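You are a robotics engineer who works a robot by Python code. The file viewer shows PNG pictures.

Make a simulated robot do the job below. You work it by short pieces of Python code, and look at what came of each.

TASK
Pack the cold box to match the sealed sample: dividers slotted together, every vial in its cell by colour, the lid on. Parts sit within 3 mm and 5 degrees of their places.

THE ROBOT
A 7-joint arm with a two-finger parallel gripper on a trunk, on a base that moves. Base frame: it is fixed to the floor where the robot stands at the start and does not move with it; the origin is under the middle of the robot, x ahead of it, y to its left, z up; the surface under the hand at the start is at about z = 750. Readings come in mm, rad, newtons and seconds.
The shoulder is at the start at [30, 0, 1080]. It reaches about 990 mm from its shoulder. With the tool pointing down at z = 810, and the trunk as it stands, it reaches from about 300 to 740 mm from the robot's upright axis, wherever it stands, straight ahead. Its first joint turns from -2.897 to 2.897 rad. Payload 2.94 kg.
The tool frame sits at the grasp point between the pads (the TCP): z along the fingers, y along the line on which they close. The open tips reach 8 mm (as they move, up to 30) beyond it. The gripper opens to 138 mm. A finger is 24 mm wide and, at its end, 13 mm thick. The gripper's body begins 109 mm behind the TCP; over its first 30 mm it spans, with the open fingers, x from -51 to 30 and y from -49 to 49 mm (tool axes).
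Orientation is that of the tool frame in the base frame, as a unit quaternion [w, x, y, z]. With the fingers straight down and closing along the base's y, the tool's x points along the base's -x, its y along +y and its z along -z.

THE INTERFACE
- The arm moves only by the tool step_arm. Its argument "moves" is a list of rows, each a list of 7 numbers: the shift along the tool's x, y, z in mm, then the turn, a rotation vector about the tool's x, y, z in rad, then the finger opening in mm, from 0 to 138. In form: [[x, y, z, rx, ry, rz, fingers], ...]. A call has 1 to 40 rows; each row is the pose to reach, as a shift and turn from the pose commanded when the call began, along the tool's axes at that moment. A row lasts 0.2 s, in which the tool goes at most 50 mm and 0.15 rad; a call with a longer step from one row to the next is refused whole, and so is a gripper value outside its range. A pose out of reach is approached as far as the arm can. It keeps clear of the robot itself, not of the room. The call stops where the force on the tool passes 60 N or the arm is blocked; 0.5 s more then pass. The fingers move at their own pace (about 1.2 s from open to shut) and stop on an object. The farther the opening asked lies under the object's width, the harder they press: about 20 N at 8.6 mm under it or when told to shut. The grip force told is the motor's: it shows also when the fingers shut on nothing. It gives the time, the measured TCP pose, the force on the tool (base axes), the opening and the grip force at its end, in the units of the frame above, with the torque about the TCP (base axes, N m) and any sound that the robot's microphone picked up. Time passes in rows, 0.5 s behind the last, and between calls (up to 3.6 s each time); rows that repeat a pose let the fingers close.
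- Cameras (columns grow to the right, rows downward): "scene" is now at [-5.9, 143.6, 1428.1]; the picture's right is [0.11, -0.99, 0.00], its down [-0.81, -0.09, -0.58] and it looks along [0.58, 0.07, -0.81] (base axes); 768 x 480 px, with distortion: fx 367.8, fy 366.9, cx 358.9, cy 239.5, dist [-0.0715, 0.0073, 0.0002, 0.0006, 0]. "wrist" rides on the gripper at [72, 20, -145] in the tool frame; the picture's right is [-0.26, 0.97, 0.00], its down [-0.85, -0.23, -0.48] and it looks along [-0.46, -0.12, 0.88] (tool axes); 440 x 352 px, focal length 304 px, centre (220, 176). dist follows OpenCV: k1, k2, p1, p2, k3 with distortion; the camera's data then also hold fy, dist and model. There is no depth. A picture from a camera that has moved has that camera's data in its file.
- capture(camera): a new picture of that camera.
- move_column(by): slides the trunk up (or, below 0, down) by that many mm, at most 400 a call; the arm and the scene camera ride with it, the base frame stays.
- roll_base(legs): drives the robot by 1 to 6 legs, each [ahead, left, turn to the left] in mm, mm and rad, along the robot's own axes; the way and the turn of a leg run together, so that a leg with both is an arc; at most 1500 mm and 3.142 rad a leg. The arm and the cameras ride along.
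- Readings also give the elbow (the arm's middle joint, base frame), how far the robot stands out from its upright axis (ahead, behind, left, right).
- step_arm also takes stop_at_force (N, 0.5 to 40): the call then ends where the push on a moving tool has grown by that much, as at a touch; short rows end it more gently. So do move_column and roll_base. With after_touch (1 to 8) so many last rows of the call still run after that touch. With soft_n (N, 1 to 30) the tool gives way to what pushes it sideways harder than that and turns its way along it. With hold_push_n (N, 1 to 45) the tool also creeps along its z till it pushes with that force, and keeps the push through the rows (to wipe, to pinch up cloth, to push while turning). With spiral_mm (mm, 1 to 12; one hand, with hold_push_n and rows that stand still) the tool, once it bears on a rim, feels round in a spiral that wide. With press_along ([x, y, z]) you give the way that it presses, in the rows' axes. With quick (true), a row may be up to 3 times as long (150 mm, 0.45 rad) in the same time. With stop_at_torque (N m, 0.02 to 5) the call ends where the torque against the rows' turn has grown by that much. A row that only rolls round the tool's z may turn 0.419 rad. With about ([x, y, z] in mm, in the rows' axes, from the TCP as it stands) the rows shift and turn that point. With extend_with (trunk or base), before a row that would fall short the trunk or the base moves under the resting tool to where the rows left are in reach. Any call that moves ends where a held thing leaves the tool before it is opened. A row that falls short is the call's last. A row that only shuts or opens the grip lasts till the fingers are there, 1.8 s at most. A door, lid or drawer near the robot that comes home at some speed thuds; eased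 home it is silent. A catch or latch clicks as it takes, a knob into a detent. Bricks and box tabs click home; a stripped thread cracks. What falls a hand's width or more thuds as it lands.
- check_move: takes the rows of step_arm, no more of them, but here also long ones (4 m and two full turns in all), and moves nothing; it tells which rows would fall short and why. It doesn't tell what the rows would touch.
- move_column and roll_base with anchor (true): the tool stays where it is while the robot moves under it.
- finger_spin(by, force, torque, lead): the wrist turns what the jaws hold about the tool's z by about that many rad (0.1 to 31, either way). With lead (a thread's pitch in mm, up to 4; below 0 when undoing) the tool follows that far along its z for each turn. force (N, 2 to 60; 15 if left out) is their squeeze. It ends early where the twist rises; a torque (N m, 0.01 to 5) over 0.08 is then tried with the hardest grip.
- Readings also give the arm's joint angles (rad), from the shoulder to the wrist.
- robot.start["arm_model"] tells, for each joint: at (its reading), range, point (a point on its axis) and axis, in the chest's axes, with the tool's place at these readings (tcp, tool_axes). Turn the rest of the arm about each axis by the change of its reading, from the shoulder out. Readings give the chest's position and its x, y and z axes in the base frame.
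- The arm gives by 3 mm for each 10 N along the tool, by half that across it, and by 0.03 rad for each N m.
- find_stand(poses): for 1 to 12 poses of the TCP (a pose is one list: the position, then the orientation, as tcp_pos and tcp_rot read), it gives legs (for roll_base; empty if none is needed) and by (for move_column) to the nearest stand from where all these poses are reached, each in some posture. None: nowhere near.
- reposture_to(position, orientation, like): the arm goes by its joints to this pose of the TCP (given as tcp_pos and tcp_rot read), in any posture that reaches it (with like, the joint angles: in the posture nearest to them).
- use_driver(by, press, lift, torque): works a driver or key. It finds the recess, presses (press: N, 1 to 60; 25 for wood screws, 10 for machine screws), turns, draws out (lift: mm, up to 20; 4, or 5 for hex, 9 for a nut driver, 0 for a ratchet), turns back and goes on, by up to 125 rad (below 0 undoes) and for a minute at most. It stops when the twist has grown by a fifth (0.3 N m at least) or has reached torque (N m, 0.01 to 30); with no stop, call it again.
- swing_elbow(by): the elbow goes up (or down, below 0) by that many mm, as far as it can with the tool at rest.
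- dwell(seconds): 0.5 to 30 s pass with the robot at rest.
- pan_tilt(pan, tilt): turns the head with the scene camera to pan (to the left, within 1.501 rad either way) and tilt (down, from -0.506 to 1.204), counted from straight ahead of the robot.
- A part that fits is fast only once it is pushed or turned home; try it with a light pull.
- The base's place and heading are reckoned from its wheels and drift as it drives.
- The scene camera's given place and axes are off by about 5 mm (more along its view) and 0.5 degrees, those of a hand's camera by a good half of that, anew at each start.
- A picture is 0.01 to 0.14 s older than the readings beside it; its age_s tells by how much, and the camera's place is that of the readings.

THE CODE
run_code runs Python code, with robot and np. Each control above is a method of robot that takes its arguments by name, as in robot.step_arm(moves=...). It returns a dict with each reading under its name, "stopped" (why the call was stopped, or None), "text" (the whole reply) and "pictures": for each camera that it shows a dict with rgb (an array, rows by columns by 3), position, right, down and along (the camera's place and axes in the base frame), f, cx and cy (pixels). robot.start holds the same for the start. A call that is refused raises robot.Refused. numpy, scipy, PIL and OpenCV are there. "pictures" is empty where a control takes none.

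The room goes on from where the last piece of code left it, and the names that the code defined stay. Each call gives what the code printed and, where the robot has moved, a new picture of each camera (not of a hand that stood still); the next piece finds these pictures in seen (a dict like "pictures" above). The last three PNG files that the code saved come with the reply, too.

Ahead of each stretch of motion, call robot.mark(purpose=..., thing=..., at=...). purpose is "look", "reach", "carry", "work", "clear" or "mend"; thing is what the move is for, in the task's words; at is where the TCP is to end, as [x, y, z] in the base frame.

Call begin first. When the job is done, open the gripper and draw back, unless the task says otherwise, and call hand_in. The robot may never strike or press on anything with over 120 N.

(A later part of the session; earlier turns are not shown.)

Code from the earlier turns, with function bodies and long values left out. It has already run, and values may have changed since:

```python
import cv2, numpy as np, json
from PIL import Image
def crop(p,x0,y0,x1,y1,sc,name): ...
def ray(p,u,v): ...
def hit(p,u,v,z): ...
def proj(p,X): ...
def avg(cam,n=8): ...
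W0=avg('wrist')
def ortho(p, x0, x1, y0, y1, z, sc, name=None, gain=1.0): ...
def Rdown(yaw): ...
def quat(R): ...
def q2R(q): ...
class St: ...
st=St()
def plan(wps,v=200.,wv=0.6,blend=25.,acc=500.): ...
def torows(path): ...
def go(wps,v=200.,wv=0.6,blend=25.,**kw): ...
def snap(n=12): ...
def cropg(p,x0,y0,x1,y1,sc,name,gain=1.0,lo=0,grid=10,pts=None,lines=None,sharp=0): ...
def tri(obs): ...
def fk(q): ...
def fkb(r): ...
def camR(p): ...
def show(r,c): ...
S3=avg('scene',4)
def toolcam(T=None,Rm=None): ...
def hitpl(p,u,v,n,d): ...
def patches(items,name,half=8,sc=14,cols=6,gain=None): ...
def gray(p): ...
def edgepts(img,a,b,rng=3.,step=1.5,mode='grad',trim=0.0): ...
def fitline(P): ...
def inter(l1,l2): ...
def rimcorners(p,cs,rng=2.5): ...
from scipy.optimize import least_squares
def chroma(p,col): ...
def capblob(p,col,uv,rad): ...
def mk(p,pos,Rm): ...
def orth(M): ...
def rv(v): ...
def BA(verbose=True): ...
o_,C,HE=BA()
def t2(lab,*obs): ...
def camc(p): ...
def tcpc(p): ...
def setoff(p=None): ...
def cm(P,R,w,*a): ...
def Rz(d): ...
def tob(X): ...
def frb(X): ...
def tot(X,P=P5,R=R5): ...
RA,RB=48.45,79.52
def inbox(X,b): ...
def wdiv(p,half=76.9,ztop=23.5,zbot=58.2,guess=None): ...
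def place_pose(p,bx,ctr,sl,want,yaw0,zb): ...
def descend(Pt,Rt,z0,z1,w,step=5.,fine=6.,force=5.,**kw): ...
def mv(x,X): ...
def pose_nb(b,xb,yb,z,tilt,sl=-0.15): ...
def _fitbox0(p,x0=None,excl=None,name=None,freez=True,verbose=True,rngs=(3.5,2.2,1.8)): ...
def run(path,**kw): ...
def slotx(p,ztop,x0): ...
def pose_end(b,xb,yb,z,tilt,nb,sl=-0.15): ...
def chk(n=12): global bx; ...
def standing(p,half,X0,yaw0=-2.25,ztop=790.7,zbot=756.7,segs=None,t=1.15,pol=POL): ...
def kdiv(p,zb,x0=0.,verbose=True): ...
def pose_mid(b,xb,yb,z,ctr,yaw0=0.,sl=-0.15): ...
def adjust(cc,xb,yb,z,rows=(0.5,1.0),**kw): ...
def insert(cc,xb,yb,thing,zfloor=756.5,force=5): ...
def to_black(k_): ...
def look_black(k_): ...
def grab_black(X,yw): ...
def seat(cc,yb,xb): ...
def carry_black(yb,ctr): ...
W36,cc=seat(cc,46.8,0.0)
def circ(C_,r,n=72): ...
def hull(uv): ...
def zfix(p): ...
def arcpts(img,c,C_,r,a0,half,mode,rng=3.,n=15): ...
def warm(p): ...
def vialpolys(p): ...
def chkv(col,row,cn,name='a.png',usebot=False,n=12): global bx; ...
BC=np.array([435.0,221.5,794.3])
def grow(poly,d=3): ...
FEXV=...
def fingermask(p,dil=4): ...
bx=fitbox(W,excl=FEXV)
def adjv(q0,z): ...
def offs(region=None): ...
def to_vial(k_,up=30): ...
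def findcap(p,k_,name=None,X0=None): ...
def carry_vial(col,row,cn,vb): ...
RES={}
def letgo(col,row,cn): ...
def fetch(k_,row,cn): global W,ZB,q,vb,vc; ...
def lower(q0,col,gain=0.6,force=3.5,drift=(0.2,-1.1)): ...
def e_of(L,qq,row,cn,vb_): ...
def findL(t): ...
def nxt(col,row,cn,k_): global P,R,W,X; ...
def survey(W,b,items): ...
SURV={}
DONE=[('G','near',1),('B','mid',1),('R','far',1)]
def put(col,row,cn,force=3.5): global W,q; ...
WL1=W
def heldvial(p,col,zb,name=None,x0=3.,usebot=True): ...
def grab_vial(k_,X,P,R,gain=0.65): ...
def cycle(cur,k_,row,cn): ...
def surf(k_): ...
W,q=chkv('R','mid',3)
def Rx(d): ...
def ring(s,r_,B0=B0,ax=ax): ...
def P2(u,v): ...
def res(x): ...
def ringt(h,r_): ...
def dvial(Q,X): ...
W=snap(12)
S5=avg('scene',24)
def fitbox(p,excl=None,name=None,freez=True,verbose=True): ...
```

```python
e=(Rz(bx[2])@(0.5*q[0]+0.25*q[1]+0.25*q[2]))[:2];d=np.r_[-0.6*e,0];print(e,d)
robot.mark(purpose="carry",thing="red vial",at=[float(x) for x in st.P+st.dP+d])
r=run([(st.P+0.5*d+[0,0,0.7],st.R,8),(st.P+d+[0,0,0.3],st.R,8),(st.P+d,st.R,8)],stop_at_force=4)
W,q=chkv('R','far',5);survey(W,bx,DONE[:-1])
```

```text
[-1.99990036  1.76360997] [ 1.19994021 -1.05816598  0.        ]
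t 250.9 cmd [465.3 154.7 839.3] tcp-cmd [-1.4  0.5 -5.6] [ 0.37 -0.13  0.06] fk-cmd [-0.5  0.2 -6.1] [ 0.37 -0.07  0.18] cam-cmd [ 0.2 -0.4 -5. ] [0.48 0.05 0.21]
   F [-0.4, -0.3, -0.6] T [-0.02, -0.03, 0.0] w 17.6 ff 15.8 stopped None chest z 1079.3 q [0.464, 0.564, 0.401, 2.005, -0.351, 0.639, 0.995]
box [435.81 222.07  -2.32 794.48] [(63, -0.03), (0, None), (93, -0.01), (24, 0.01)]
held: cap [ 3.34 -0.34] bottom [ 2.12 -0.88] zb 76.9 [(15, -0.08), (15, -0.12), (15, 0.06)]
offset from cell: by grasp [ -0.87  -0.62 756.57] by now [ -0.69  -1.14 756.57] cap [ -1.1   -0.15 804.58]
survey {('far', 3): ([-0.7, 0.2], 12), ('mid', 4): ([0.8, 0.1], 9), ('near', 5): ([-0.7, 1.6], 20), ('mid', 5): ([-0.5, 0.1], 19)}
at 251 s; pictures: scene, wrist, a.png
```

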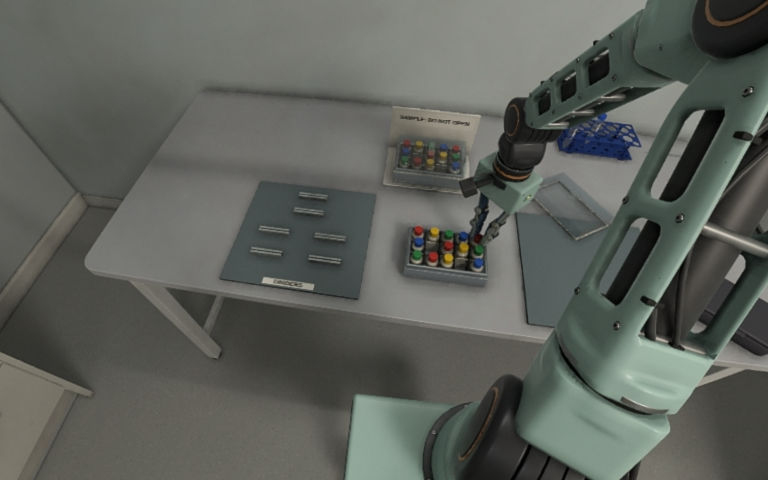

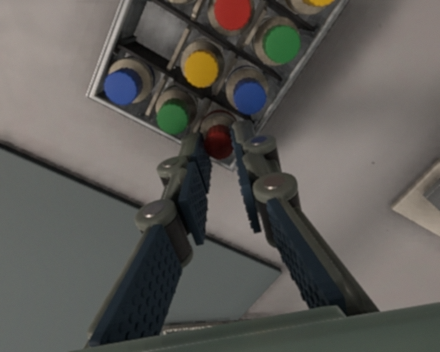

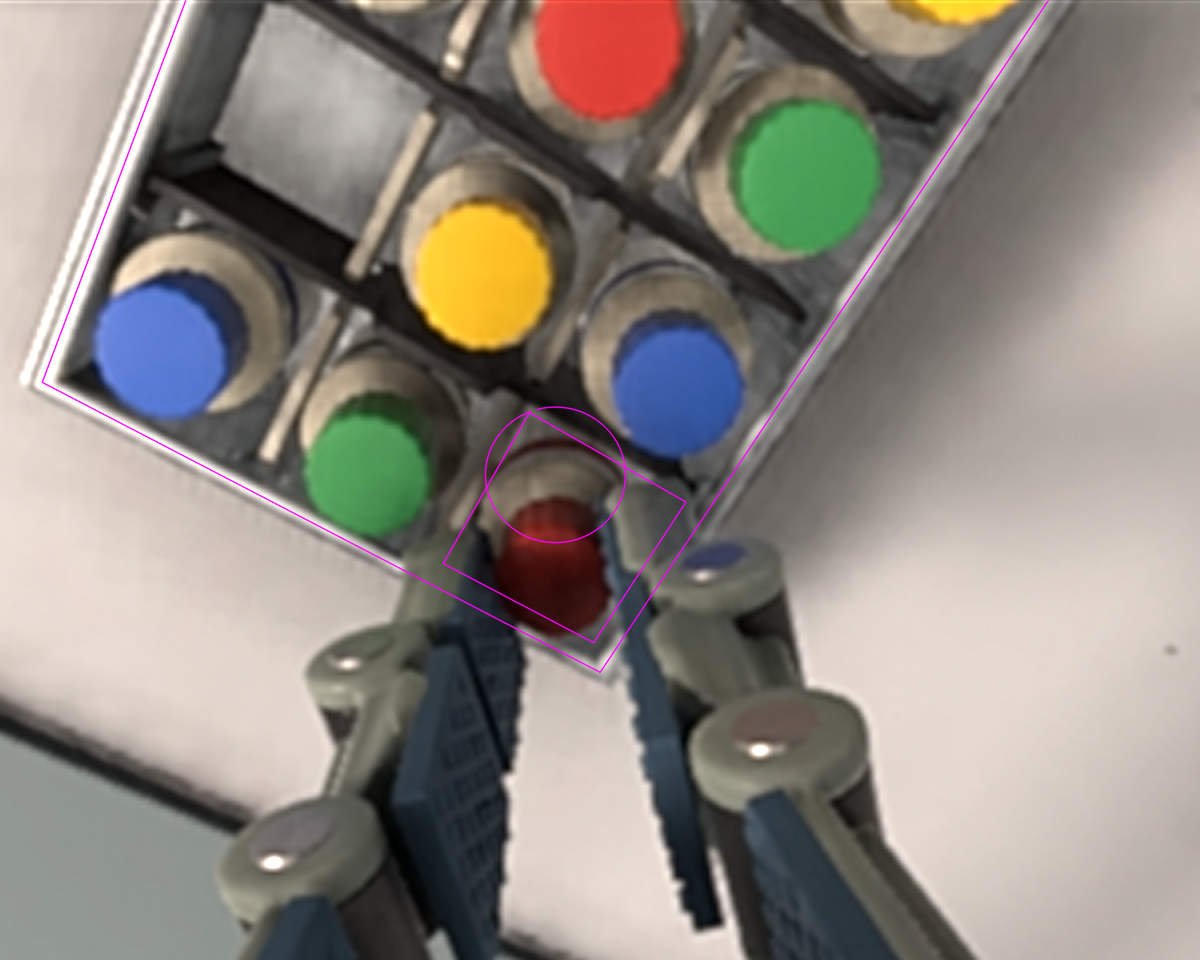

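```python
Wl=letgo('R','far',5)
print(list(C.keys()))
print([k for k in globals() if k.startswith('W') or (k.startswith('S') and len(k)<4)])
cropg(S5,510,155,630,255,9,'a.png',2.2,50,grid=10,sharp=0.8)
cropg(S5,380,120,490,200,10,'b.png',2.0,30,grid=10,sharp=0.8)
```

```text
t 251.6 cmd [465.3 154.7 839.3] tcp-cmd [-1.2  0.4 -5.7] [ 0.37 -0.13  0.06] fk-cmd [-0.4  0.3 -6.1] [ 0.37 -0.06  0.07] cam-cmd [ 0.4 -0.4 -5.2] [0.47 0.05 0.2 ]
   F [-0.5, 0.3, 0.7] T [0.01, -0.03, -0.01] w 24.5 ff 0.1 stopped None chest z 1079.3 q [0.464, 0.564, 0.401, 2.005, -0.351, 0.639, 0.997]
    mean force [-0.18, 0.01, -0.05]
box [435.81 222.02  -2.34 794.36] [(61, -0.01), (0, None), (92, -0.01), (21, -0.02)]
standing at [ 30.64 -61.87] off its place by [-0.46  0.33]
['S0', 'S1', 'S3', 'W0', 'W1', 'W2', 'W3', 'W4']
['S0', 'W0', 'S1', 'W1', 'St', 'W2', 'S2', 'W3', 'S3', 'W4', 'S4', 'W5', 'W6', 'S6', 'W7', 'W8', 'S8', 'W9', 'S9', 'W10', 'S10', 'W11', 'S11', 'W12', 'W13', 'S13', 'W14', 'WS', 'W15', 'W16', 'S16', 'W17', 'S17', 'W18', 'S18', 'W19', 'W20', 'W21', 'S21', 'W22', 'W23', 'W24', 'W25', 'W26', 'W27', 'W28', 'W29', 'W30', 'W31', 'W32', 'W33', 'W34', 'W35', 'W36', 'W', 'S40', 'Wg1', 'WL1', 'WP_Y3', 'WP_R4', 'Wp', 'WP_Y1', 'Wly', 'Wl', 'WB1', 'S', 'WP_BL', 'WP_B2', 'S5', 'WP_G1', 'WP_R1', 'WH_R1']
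at 252 s; pictures: scene, wrist, a.png, b.png
```

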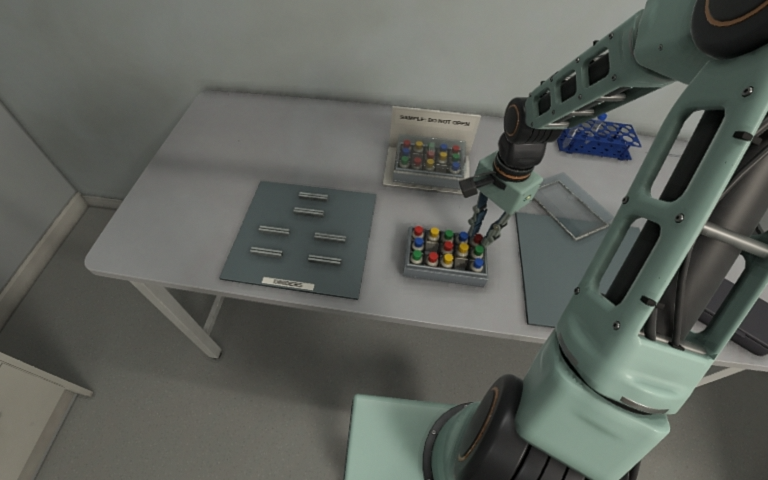

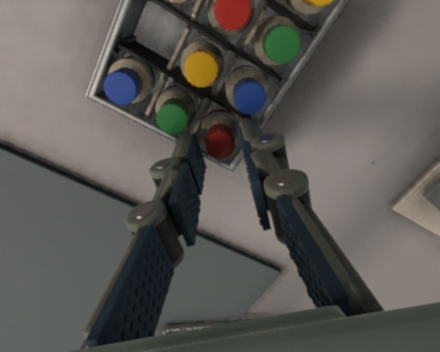

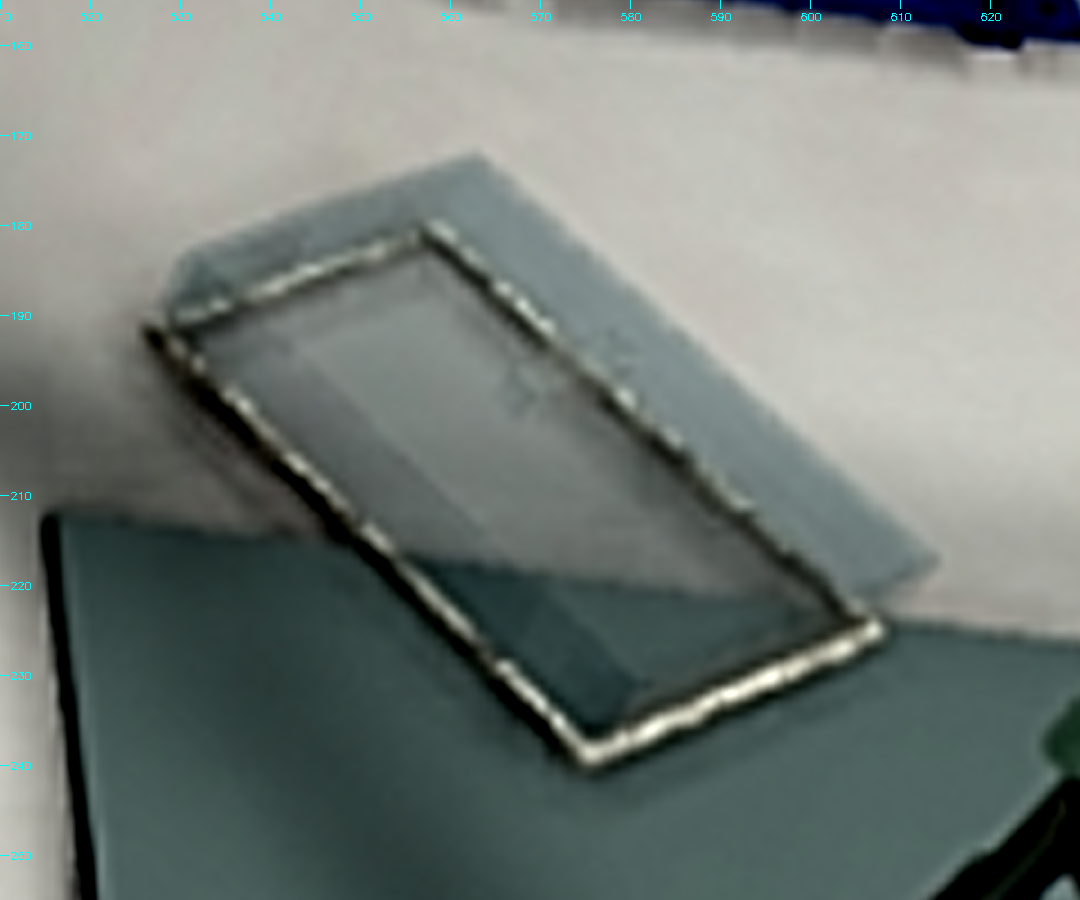

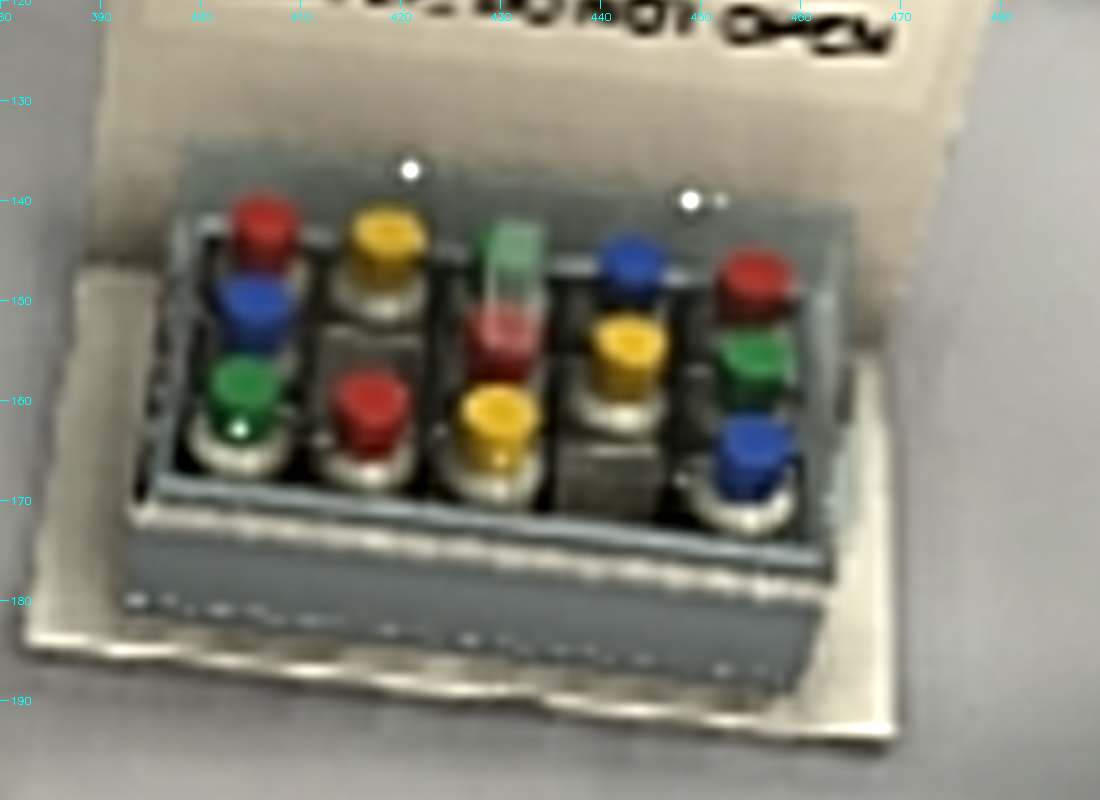

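```python
ims=[]
for n in ['W0','W1','WL1','WP_Y3','WP_R4','WP_Y1','WB1','WP_BL','WP_R1']:
    p=globals()[n];im=np.clip(p.get('rgbf',p['rgb']).astype(float)*1.4,0,255).astype(np.uint8).copy();cv2.putText(im,n,(5,20),0,0.6,(255,255,0),2);ims.append(im);print(n,np.round(p['position']),'rgbf' in p)
Image.fromarray(np.vstack([np.hstack(ims[i:i+3]) for i in(0,3,6)])).save('a.png')
```

```text
W0 [ 352.  -69. 1170.] True
W1 [ 352.  142. 1170.] True
WL1 [420. -36. 992.] True
WP_Y3 [436.  33. 992.] True
WP_R4 [ 443. -189.  986.] True
WP_Y1 [357. 107. 991.] True
WB1 [516. 265. 887.] True
WP_BL [456. 159. 987.] True
WP_R1 [365.  32. 992.] True
at 252 s; pictures: a.png
```

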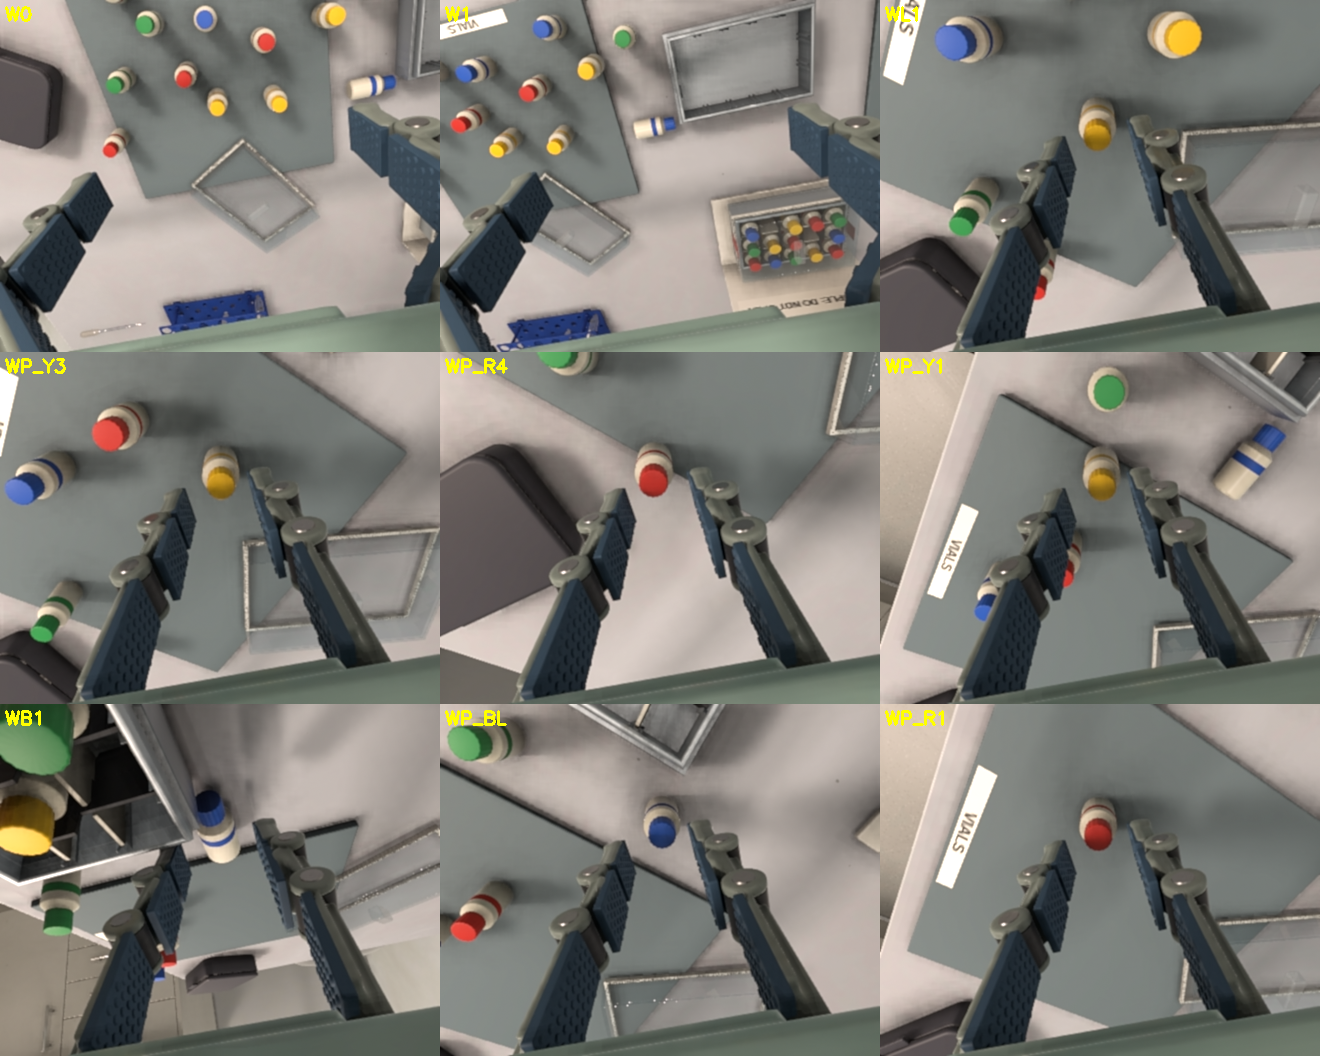

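```python
cropg(W0,180,130,330,260,7,'a.png',2.6,60,grid=10,sharp=0.8)
cropg(WP_Y3,230,165,440,310,6,'b.png',2.8,60,grid=10,sharp=0.8)
cropg(WL1,290,105,440,265,7,'c.png',3.0,60,grid=10,sharp=0.8)
```

```text
at 252 s; pictures: a.png, b.png, c.png
```

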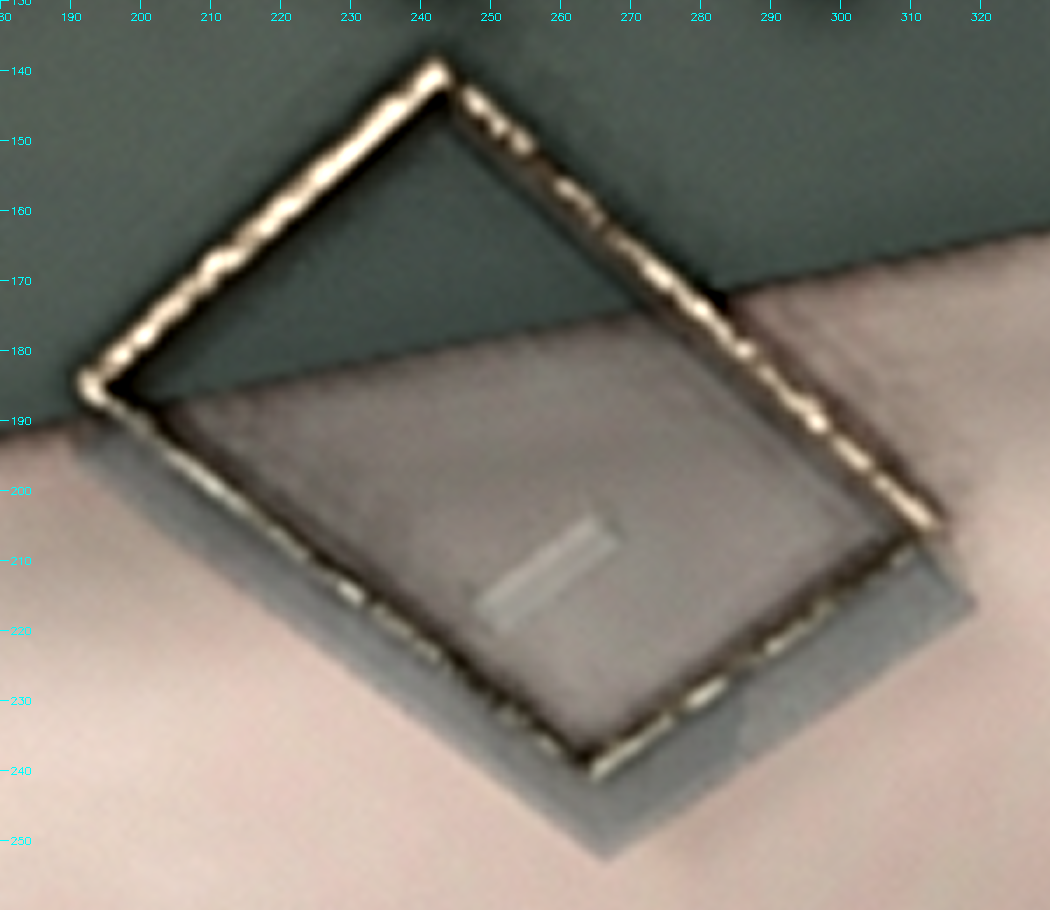

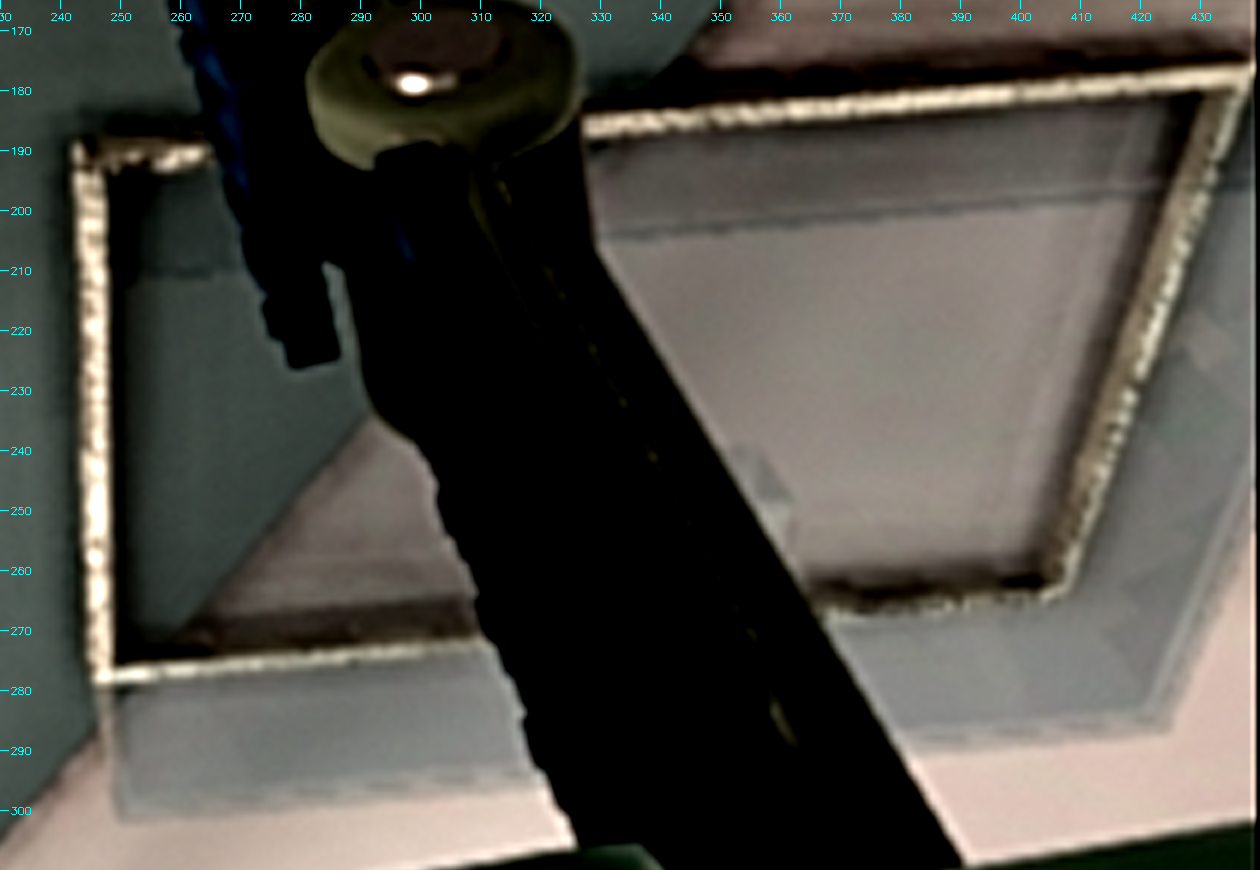

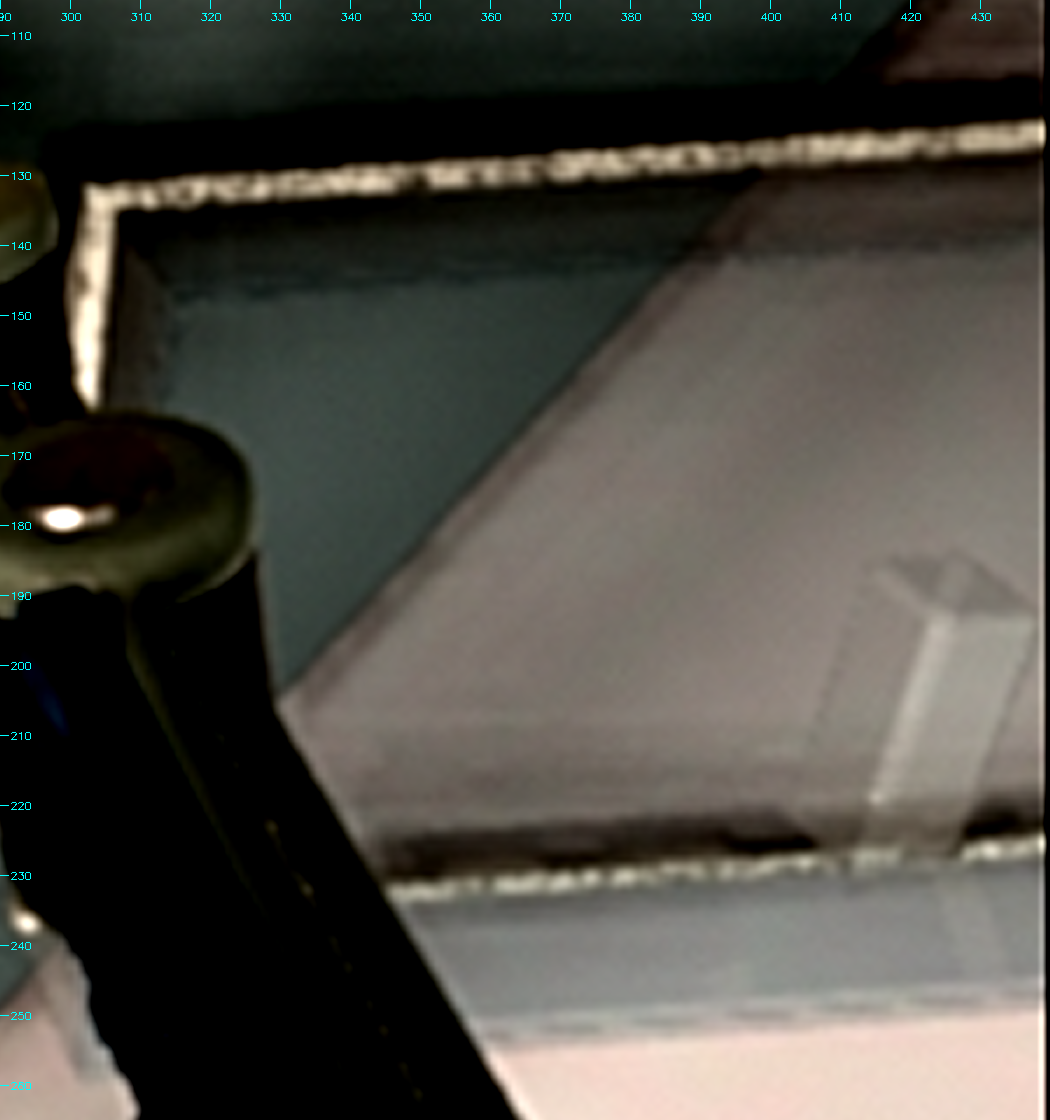

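```python
def scam(p):
    R0=orth(camR(S3));R1=camR(C['S3']);dt=R0.T@(np.array(C['S3']['position'])-S3['position']);dR=R0.T@R1
    Rm=orth(camR(p));return mk(p,np.array(p['position'])+Rm@dt,Rm@dR)
print(np.round(proj(scam(S5),frb([[a*RA,b*RB,794.3] for a in(-1,1) for b in(-1,1)])),1))
LC={'W0':C['W0'],'Y3':WP_Y3['cz'],'L1':WL1.get('cz',None) or camc(WL1),'S5':scam(S5)}
sg={'A':(-1,1),'B':(1,1),'C':(1,-1),'D':(-1,-1)}
LO=[('W0','A',0,242.4,140.3),('W0','B',0,313.6,205.0),('W0','C',0,264.6,240.7),('W0','D',0,192.9,185.0),('W0','B',1,319.3,216.1),('W0','C',1,266.6,253.1),('W0','D',1,189.7,194.3),
('W0','A',3,264.3,203.3),('W0','B',3,268.7,207.3),('W0','C',3,251,220.3),('W0','D',3,247.1,216.1),
('Y3','A',0,244.7,190.8),('Y3','B',0,435.8,177),('Y3','C',0,406.3,263.7),('Y3','D',0,246.3,278.3),('Y3','D',1,249.7,302.2),('Y3','C',1,425,287.5),('Y3','A',1,250.3,211.8),
('L1','A',0,303.9,133.1),('L1','A',3,422.9,193.1),('L1','B',3,438.1,192.1),('L1','A',2,413.6,185.4),('L1','B',2,427.1,183.9),('L1','D',1,302.1,259.3),
('S5','A',0,575.6,239.1),('S5','B',0,526.7,191.7),('S5','C',0,558,180.6),('S5','D',0,607.8,224.8),('S5','C',1,563.3,171.9),('S5','D',1,614.7,217.2),('S5','B',1,530.9,183)]
def lidpt(x,k,lv):
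    a,b=sg[k];L,S_,L2,S2_,H,tw,tl,th=x[6:14]
    q=[[a*L,b*S_,0],[a*L2,b*S2_,H],[a*tw,b*tl,H],[a*tw,b*tl,H+th]][lv]
    return x[:3]+lidR(x)@q
def lidR(x): return Rz(x[5])@rv(np.radians([x[3],x[4],0]))
def res(x): return np.concatenate([proj(LC[n],lidpt(x,k,lv))[0]-[u,v] for n,k,lv,u,v in LO])
s=least_squares(res,[625,-87,758,0,0,33,83,52,83,52,32,5,16,12],loss='soft_l1',f_scale=0.7);XL=s.x
print(np.round(XL,2));
for o,e in zip(LO,s.fun.reshape(-1,2)): print(o[:3],np.round(e,1))
for k in 'ABCD': print(k,np.round(lidpt(XL,k,0),1))
print('tab top centre',np.round(XL[:3]+lidR(XL)@[0,0,XL[10]+XL[13]],1))
```

```text
[[486.1 274.6]
 [407.5 264.1]
 [484.4 236. ]
 [411.2 226.7]]
[619.22 -82.61 759.59   1.22   2.78  30.84  84.44  53.05  85.02  53.76
  29.62   5.41  16.63  11.62]
('W0', 'A', 0) [-0.2 -0. ]
('W0', 'B', 0) [-0.4  0.6]
('W0', 'C', 0) [-0.2  0.1]
('W0', 'D', 0) [-0.4  0.6]
('W0', 'B', 1) [0. 1.]
('W0', 'C', 1) [0.4 0.5]
('W0', 'D', 1) [1.1 2.4]
('W0', 'A', 3) [-0.4  0.1]
('W0', 'B', 3) [0.1 0.2]
('W0', 'C', 3) [1. 0.]
('W0', 'D', 3) [0.  0.4]
('Y3', 'A', 0) [-0.5  0.8]
('Y3', 'B', 0) [ 0.  -0.6]
('Y3', 'C', 0) [-0.4 -0. ]
('Y3', 'D', 0) [-0.2 -1.1]
('Y3', 'D', 1) [-0.2 -0.1]
('Y3', 'C', 1) [-0.7 -0.5]
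('Y3', 'A', 1) [-2.1 -0.4]
('L1', 'A', 0) [ 0.3 -0.4]
('L1', 'A', 3) [0.2 0. ]
('L1', 'B', 3) [-0.6 -0. ]
('L1', 'A', 2) [-0.1 -0.5]
('L1', 'B', 2) [ 0.2 -0. ]
('L1', 'D', 1) [0.5 0.2]
('S5', 'A', 0) [-0.2 -0.2]
('S5', 'B', 0) [ 0.7 -0.6]
('S5', 'C', 0) [ 0.5 -0.8]
('S5', 'D', 0) [-0.2 -0.1]
('S5', 'C', 1) [-0.  -0.8]
('S5', 'D', 1) [-0.2 -0.7]
('S5', 'B', 1) [ 0.3 -0.5]
A [519.7 -80.3 764.8]
B [664.5   6.2 756.6]
C [718.8 -84.9 754.4]
D [ 574.  -171.4  762.6]
tab top centre [621.4 -82.3 800.8]
at 252 s; pictures: none, as the robot has not moved
```

```python
for k_ in [('far',1),('near',1),('mid',1),('near',5)]:
    print(k_,[(np.round(o,1).tolist(),round(ob)) for o,ob in SURV[k_]])
print(RES)
ims=[]
for n in ['Wp','Wly','W36','Wg1']:
    p=globals()[n];im=np.clip(p.get('rgbf',p['rgb']).astype(float)*1.4,0,255).astype(np.uint8).copy();cv2.putText(im,n,(5,20),0,0.6,(255,255,0),2);ims.append(im);print(n,np.round(p['position']))
Image.fromarray(np.vstack([np.hstack(ims[i:i+2]) for i in(0,2)])).save('a.png')
```

```text
('far', 1) [([0.3, 2.2], 25), ([0.3, 2.3], 31), ([-0.5, 2.4], 12), ([0.1, 2.5], 24), ([0.1, 2.5], 29), ([-0.3, 2.5], 17), ([-0.6, 2.4], 8), ([-0.5, 2.4], 11), ([-0.4, 2.4], 19), ([-0.4, 2.3], 24)]
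('near', 1) [([-0.0, 1.2], 12), ([-0.8, 1.1], 10), ([-0.7, 1.1], 13), ([-0.3, 1.4], 9), ([-0.1, 1.4], 11)]
('mid', 1) [([1.2, -0.1], 19), ([1.3, -0.1], 23), ([0.4, -0.3], 8), ([0.6, -0.1], 9), ([1.0, 0.0], 17), ([1.1, 0.0], 21), ([0.7, -0.1], 9)]
('near', 5) [([-0.6, 1.8], 15), ([-0.6, 1.7], 19), ([-0.8, 1.7], 17), ([-0.7, 1.6], 21), ([-0.7, 1.6], 20)]
{('near', 1): array([-0.07386121,  1.15554256]), ('mid', 1): array([ 0.77105011, -0.21842894]), ('far', 1): array([-0.30982358,  2.46831275]), ('near', 2): array([-0.18784289,  0.10908835]), ('far', 2): array([ 0.63807951, -0.46384626]), ('near', 3): array([0.42598697, 0.29957683]), ('mid', 3): array([1.01055141, 0.72520917]), ('far', 3): array([-0.49360887,  0.41196838]), ('mid', 4): array([0.88554953, 0.13094292]), ('far', 4): array([-0.39794639,  0.46551145]), ('near', 5): array([-0.09827425, -0.27258444]), ('mid', 5): array([-0.42463618,  0.35250289]), ('far', 5): array([-0.46097531,  0.32878074])}
Wp [ 443. -189.  986.]
Wly [ 399.  255. 1027.]
W36 [366. 290. 959.]
Wg1 [314. -85. 979.]
at 252 s; pictures: a.png
```

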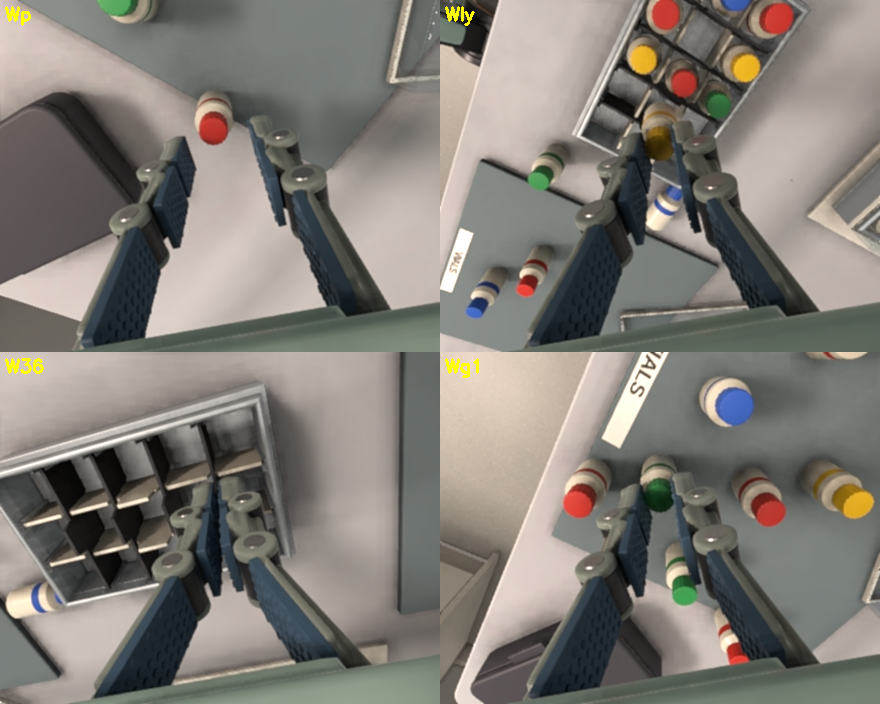

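```python
def boxortho(p,b,x0,x1,y0,y1,z,sc,gain=1.6):
    c=camc(p);xs=np.arange(x1,x0,-1/sc);ys=np.arange(y1,y0,-1/sc);XX,YY=np.meshgrid(xs,ys,indexing='ij')
    Q=np.stack([XX.ravel(),YY.ravel(),np.full(XX.size,z)],1)@Rz(b[2]).T+[b[0],b[1],b[3]-BC[2]]
    uv=proj(c,Q).astype(np.float32);src=p['rgbf'];src=src+0.8*(src-cv2.GaussianBlur(src,(0,0),1.0))
    im=cv2.remap(src,uv[:,0].reshape(XX.shape),uv[:,1].reshape(XX.shape),cv2.INTER_CUBIC);im=np.clip(im*gain,0,255).astype(np.uint8).copy()
    for x in np.arange(np.ceil(x0/5)*5,x1,5):
        r_=int((x1-x)*sc);cv2.line(im,(0,r_),(12,r_),(255,255,0),1);cv2.putText(im,str(int(x)),(14,r_+4),0,0.4,(255,255,0),1)
    for y in np.arange(np.ceil(y0/5)*5,y1,5):
        c_=int((y1-y)*sc);cv2.line(im,(c_,0),(c_,12),(255,255,0),1);cv2.putText(im,str(int(y)),(c_-12,24),0,0.4,(255,255,0),1)
    return im
b=fitbox(Wl,excl=[grow(q_,7) for q_ in FEXV]+vialpolys(Wl));print(inbox(camc(Wl)['position'],b))
Image.fromarray(boxortho(Wl,b,-60,60,-92,10,794.3,10)).save('a.png')
b36=fitbox(W36,excl=FEXV);print(inbox(camc(W36)['position'],b36))
Image.fromarray(boxortho(W36,b36,-60,20,0,92,794.3,12)).save('b.png')
```

```text
box [435.81 222.02  -2.34 794.36] [(61, -0.01), (0, None), (92, -0.01), (21, -0.02)]
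[[ -4.44909096  -3.20549643 976.49965596]]
box [434.43 221.56  -2.46 793.18] [(175, -0.06), (58, 0.13), (53, -0.16), (73, 0.08)]
[[-69.87382045  64.70887942 957.30730443]]
at 252 s; pictures: a.png, b.png
```

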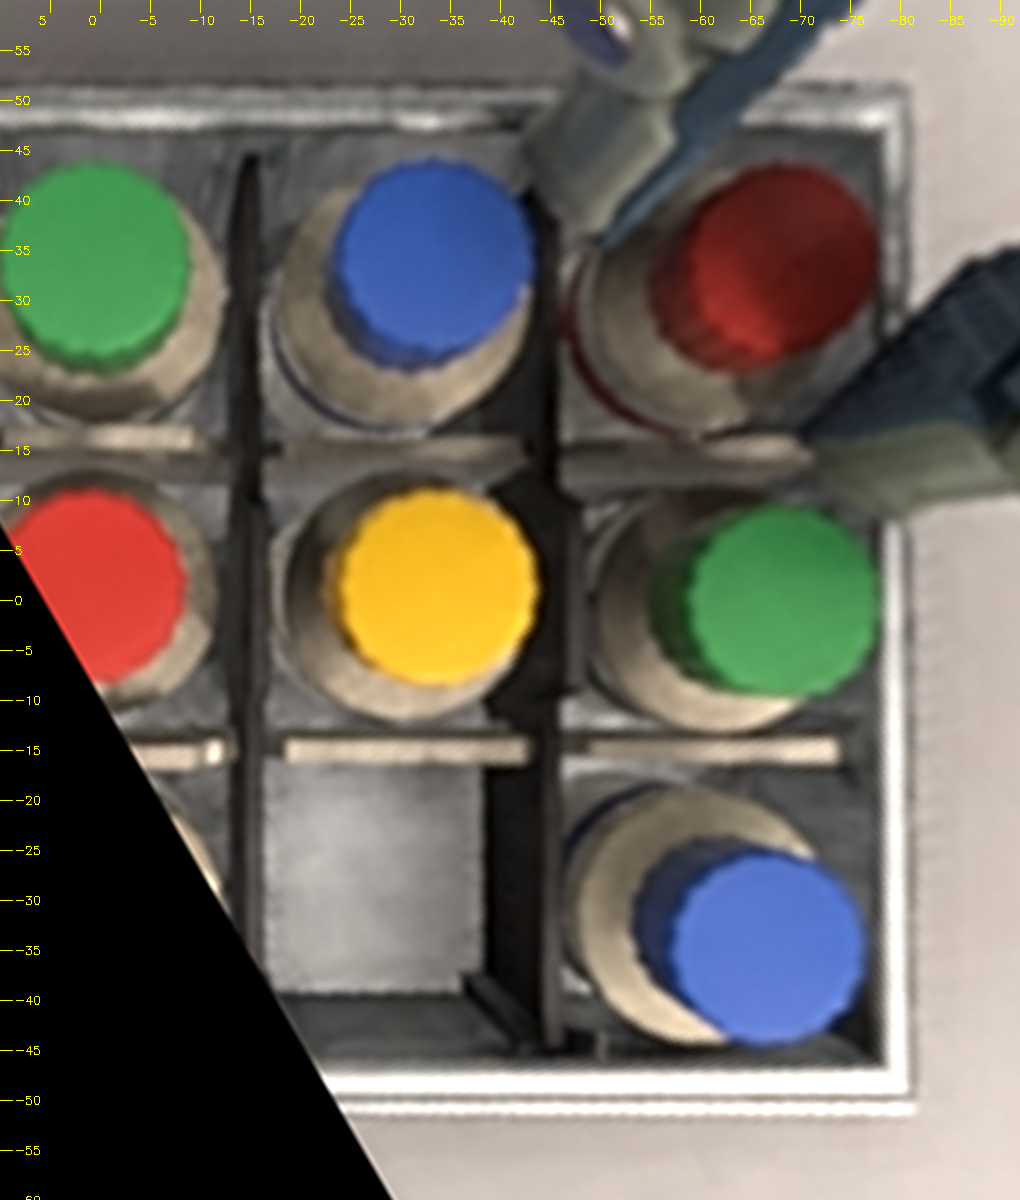

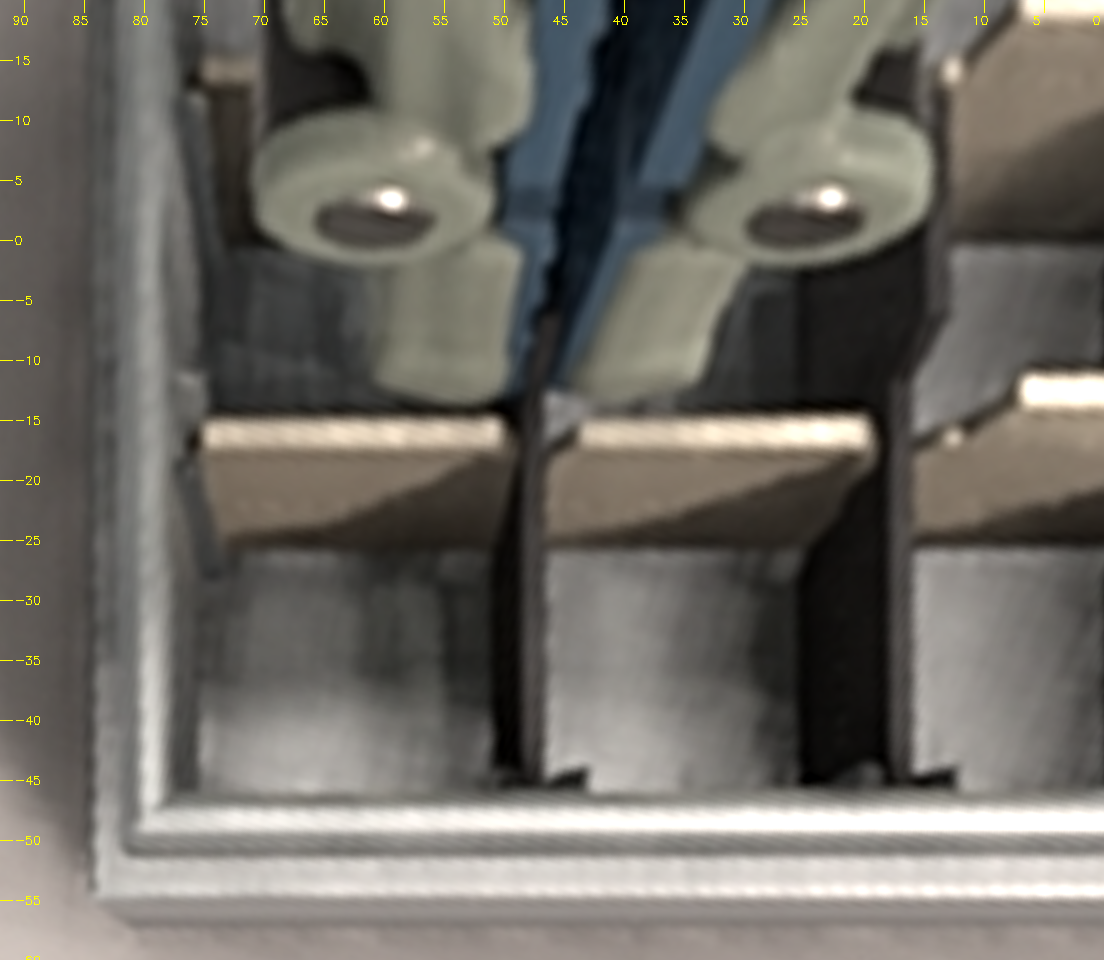

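```python
RL=lidR(XL);Rl=np.c_[RL[:,1],RL[:,0],-RL[:,2]];print(np.round(Rl,3),np.linalg.det(Rl))
top=XL[:3]+RL@[0,0,XL[10]];nL=RL[:,2]
Tl=top+30.2*nL
offs('mat');print(st.dP)
d=Tl[:2]-st.P[:2];d/=np.linalg.norm(d)
wps=[(st.P+[0,0,30],st.R,st.w,100),cm(np.r_[Tl[:2]-14*d,868],Rl,34,240),cm(Tl+32*nL,Rl,34,100),cm(Tl+19*nL,Rl,34,60)]
path=plan(wps,200,0.7,14)
print(robot.check_move(moves=torows(path))['text'])
robot.mark(purpose="reach",thing="lid",at=[float(x) for x in Tl])
r=run(path)
W=snap(24);c,P,R=zfix(W);WD1=dict(W,cz=c);print(np.round(P,1),np.round(Tl+19*nL,1))
def lidlines(c,x):
    o=[]
    for lv in range(4): o.append(proj(c,[lidpt(x,k,lv) for k in 'ABCDA']))
    return o
cropg(W,40,0,400,300,3.6,'a.png',2.2,40,grid=20,sharp=0.8)
cropg(W,40,0,400,300,3.6,'b.png',2.2,40,grid=20,sharp=0.8,lines=lidlines(c,XL))
```

```text
[[-0.512  0.857 -0.053]
 [ 0.859  0.512 -0.007]
 [ 0.021 -0.049 -0.999]] 1.0000000000000002
[ 0.78180587  0.91848275 -5.99332933]
every row is in reach
t 254.1 cmd [622.6 -83.  844.3] tcp-cmd [ 0.3 -1.8 -7.2] [0.05 0.19 0.32] fk-cmd [ 0.3 -0.3 -5.3] [0.17 0.19 0.33] cam-cmd [ 0.4 -1.3 -6.3] [0.27 0.27 0.26]
   F [0.2, -0.5, -0.4] T [-0.03, 0.02, 0.01] w 33.6 ff 0.0 stopped None chest z 1079.6 q [0.569, 1.122, 0.29, 0.848, -0.305, 1.25, 0.703]
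[623.1 -83.4 838.1] [623.4 -82.1 838.3]
at 254 s; pictures: scene, wrist, a.png, b.png
```

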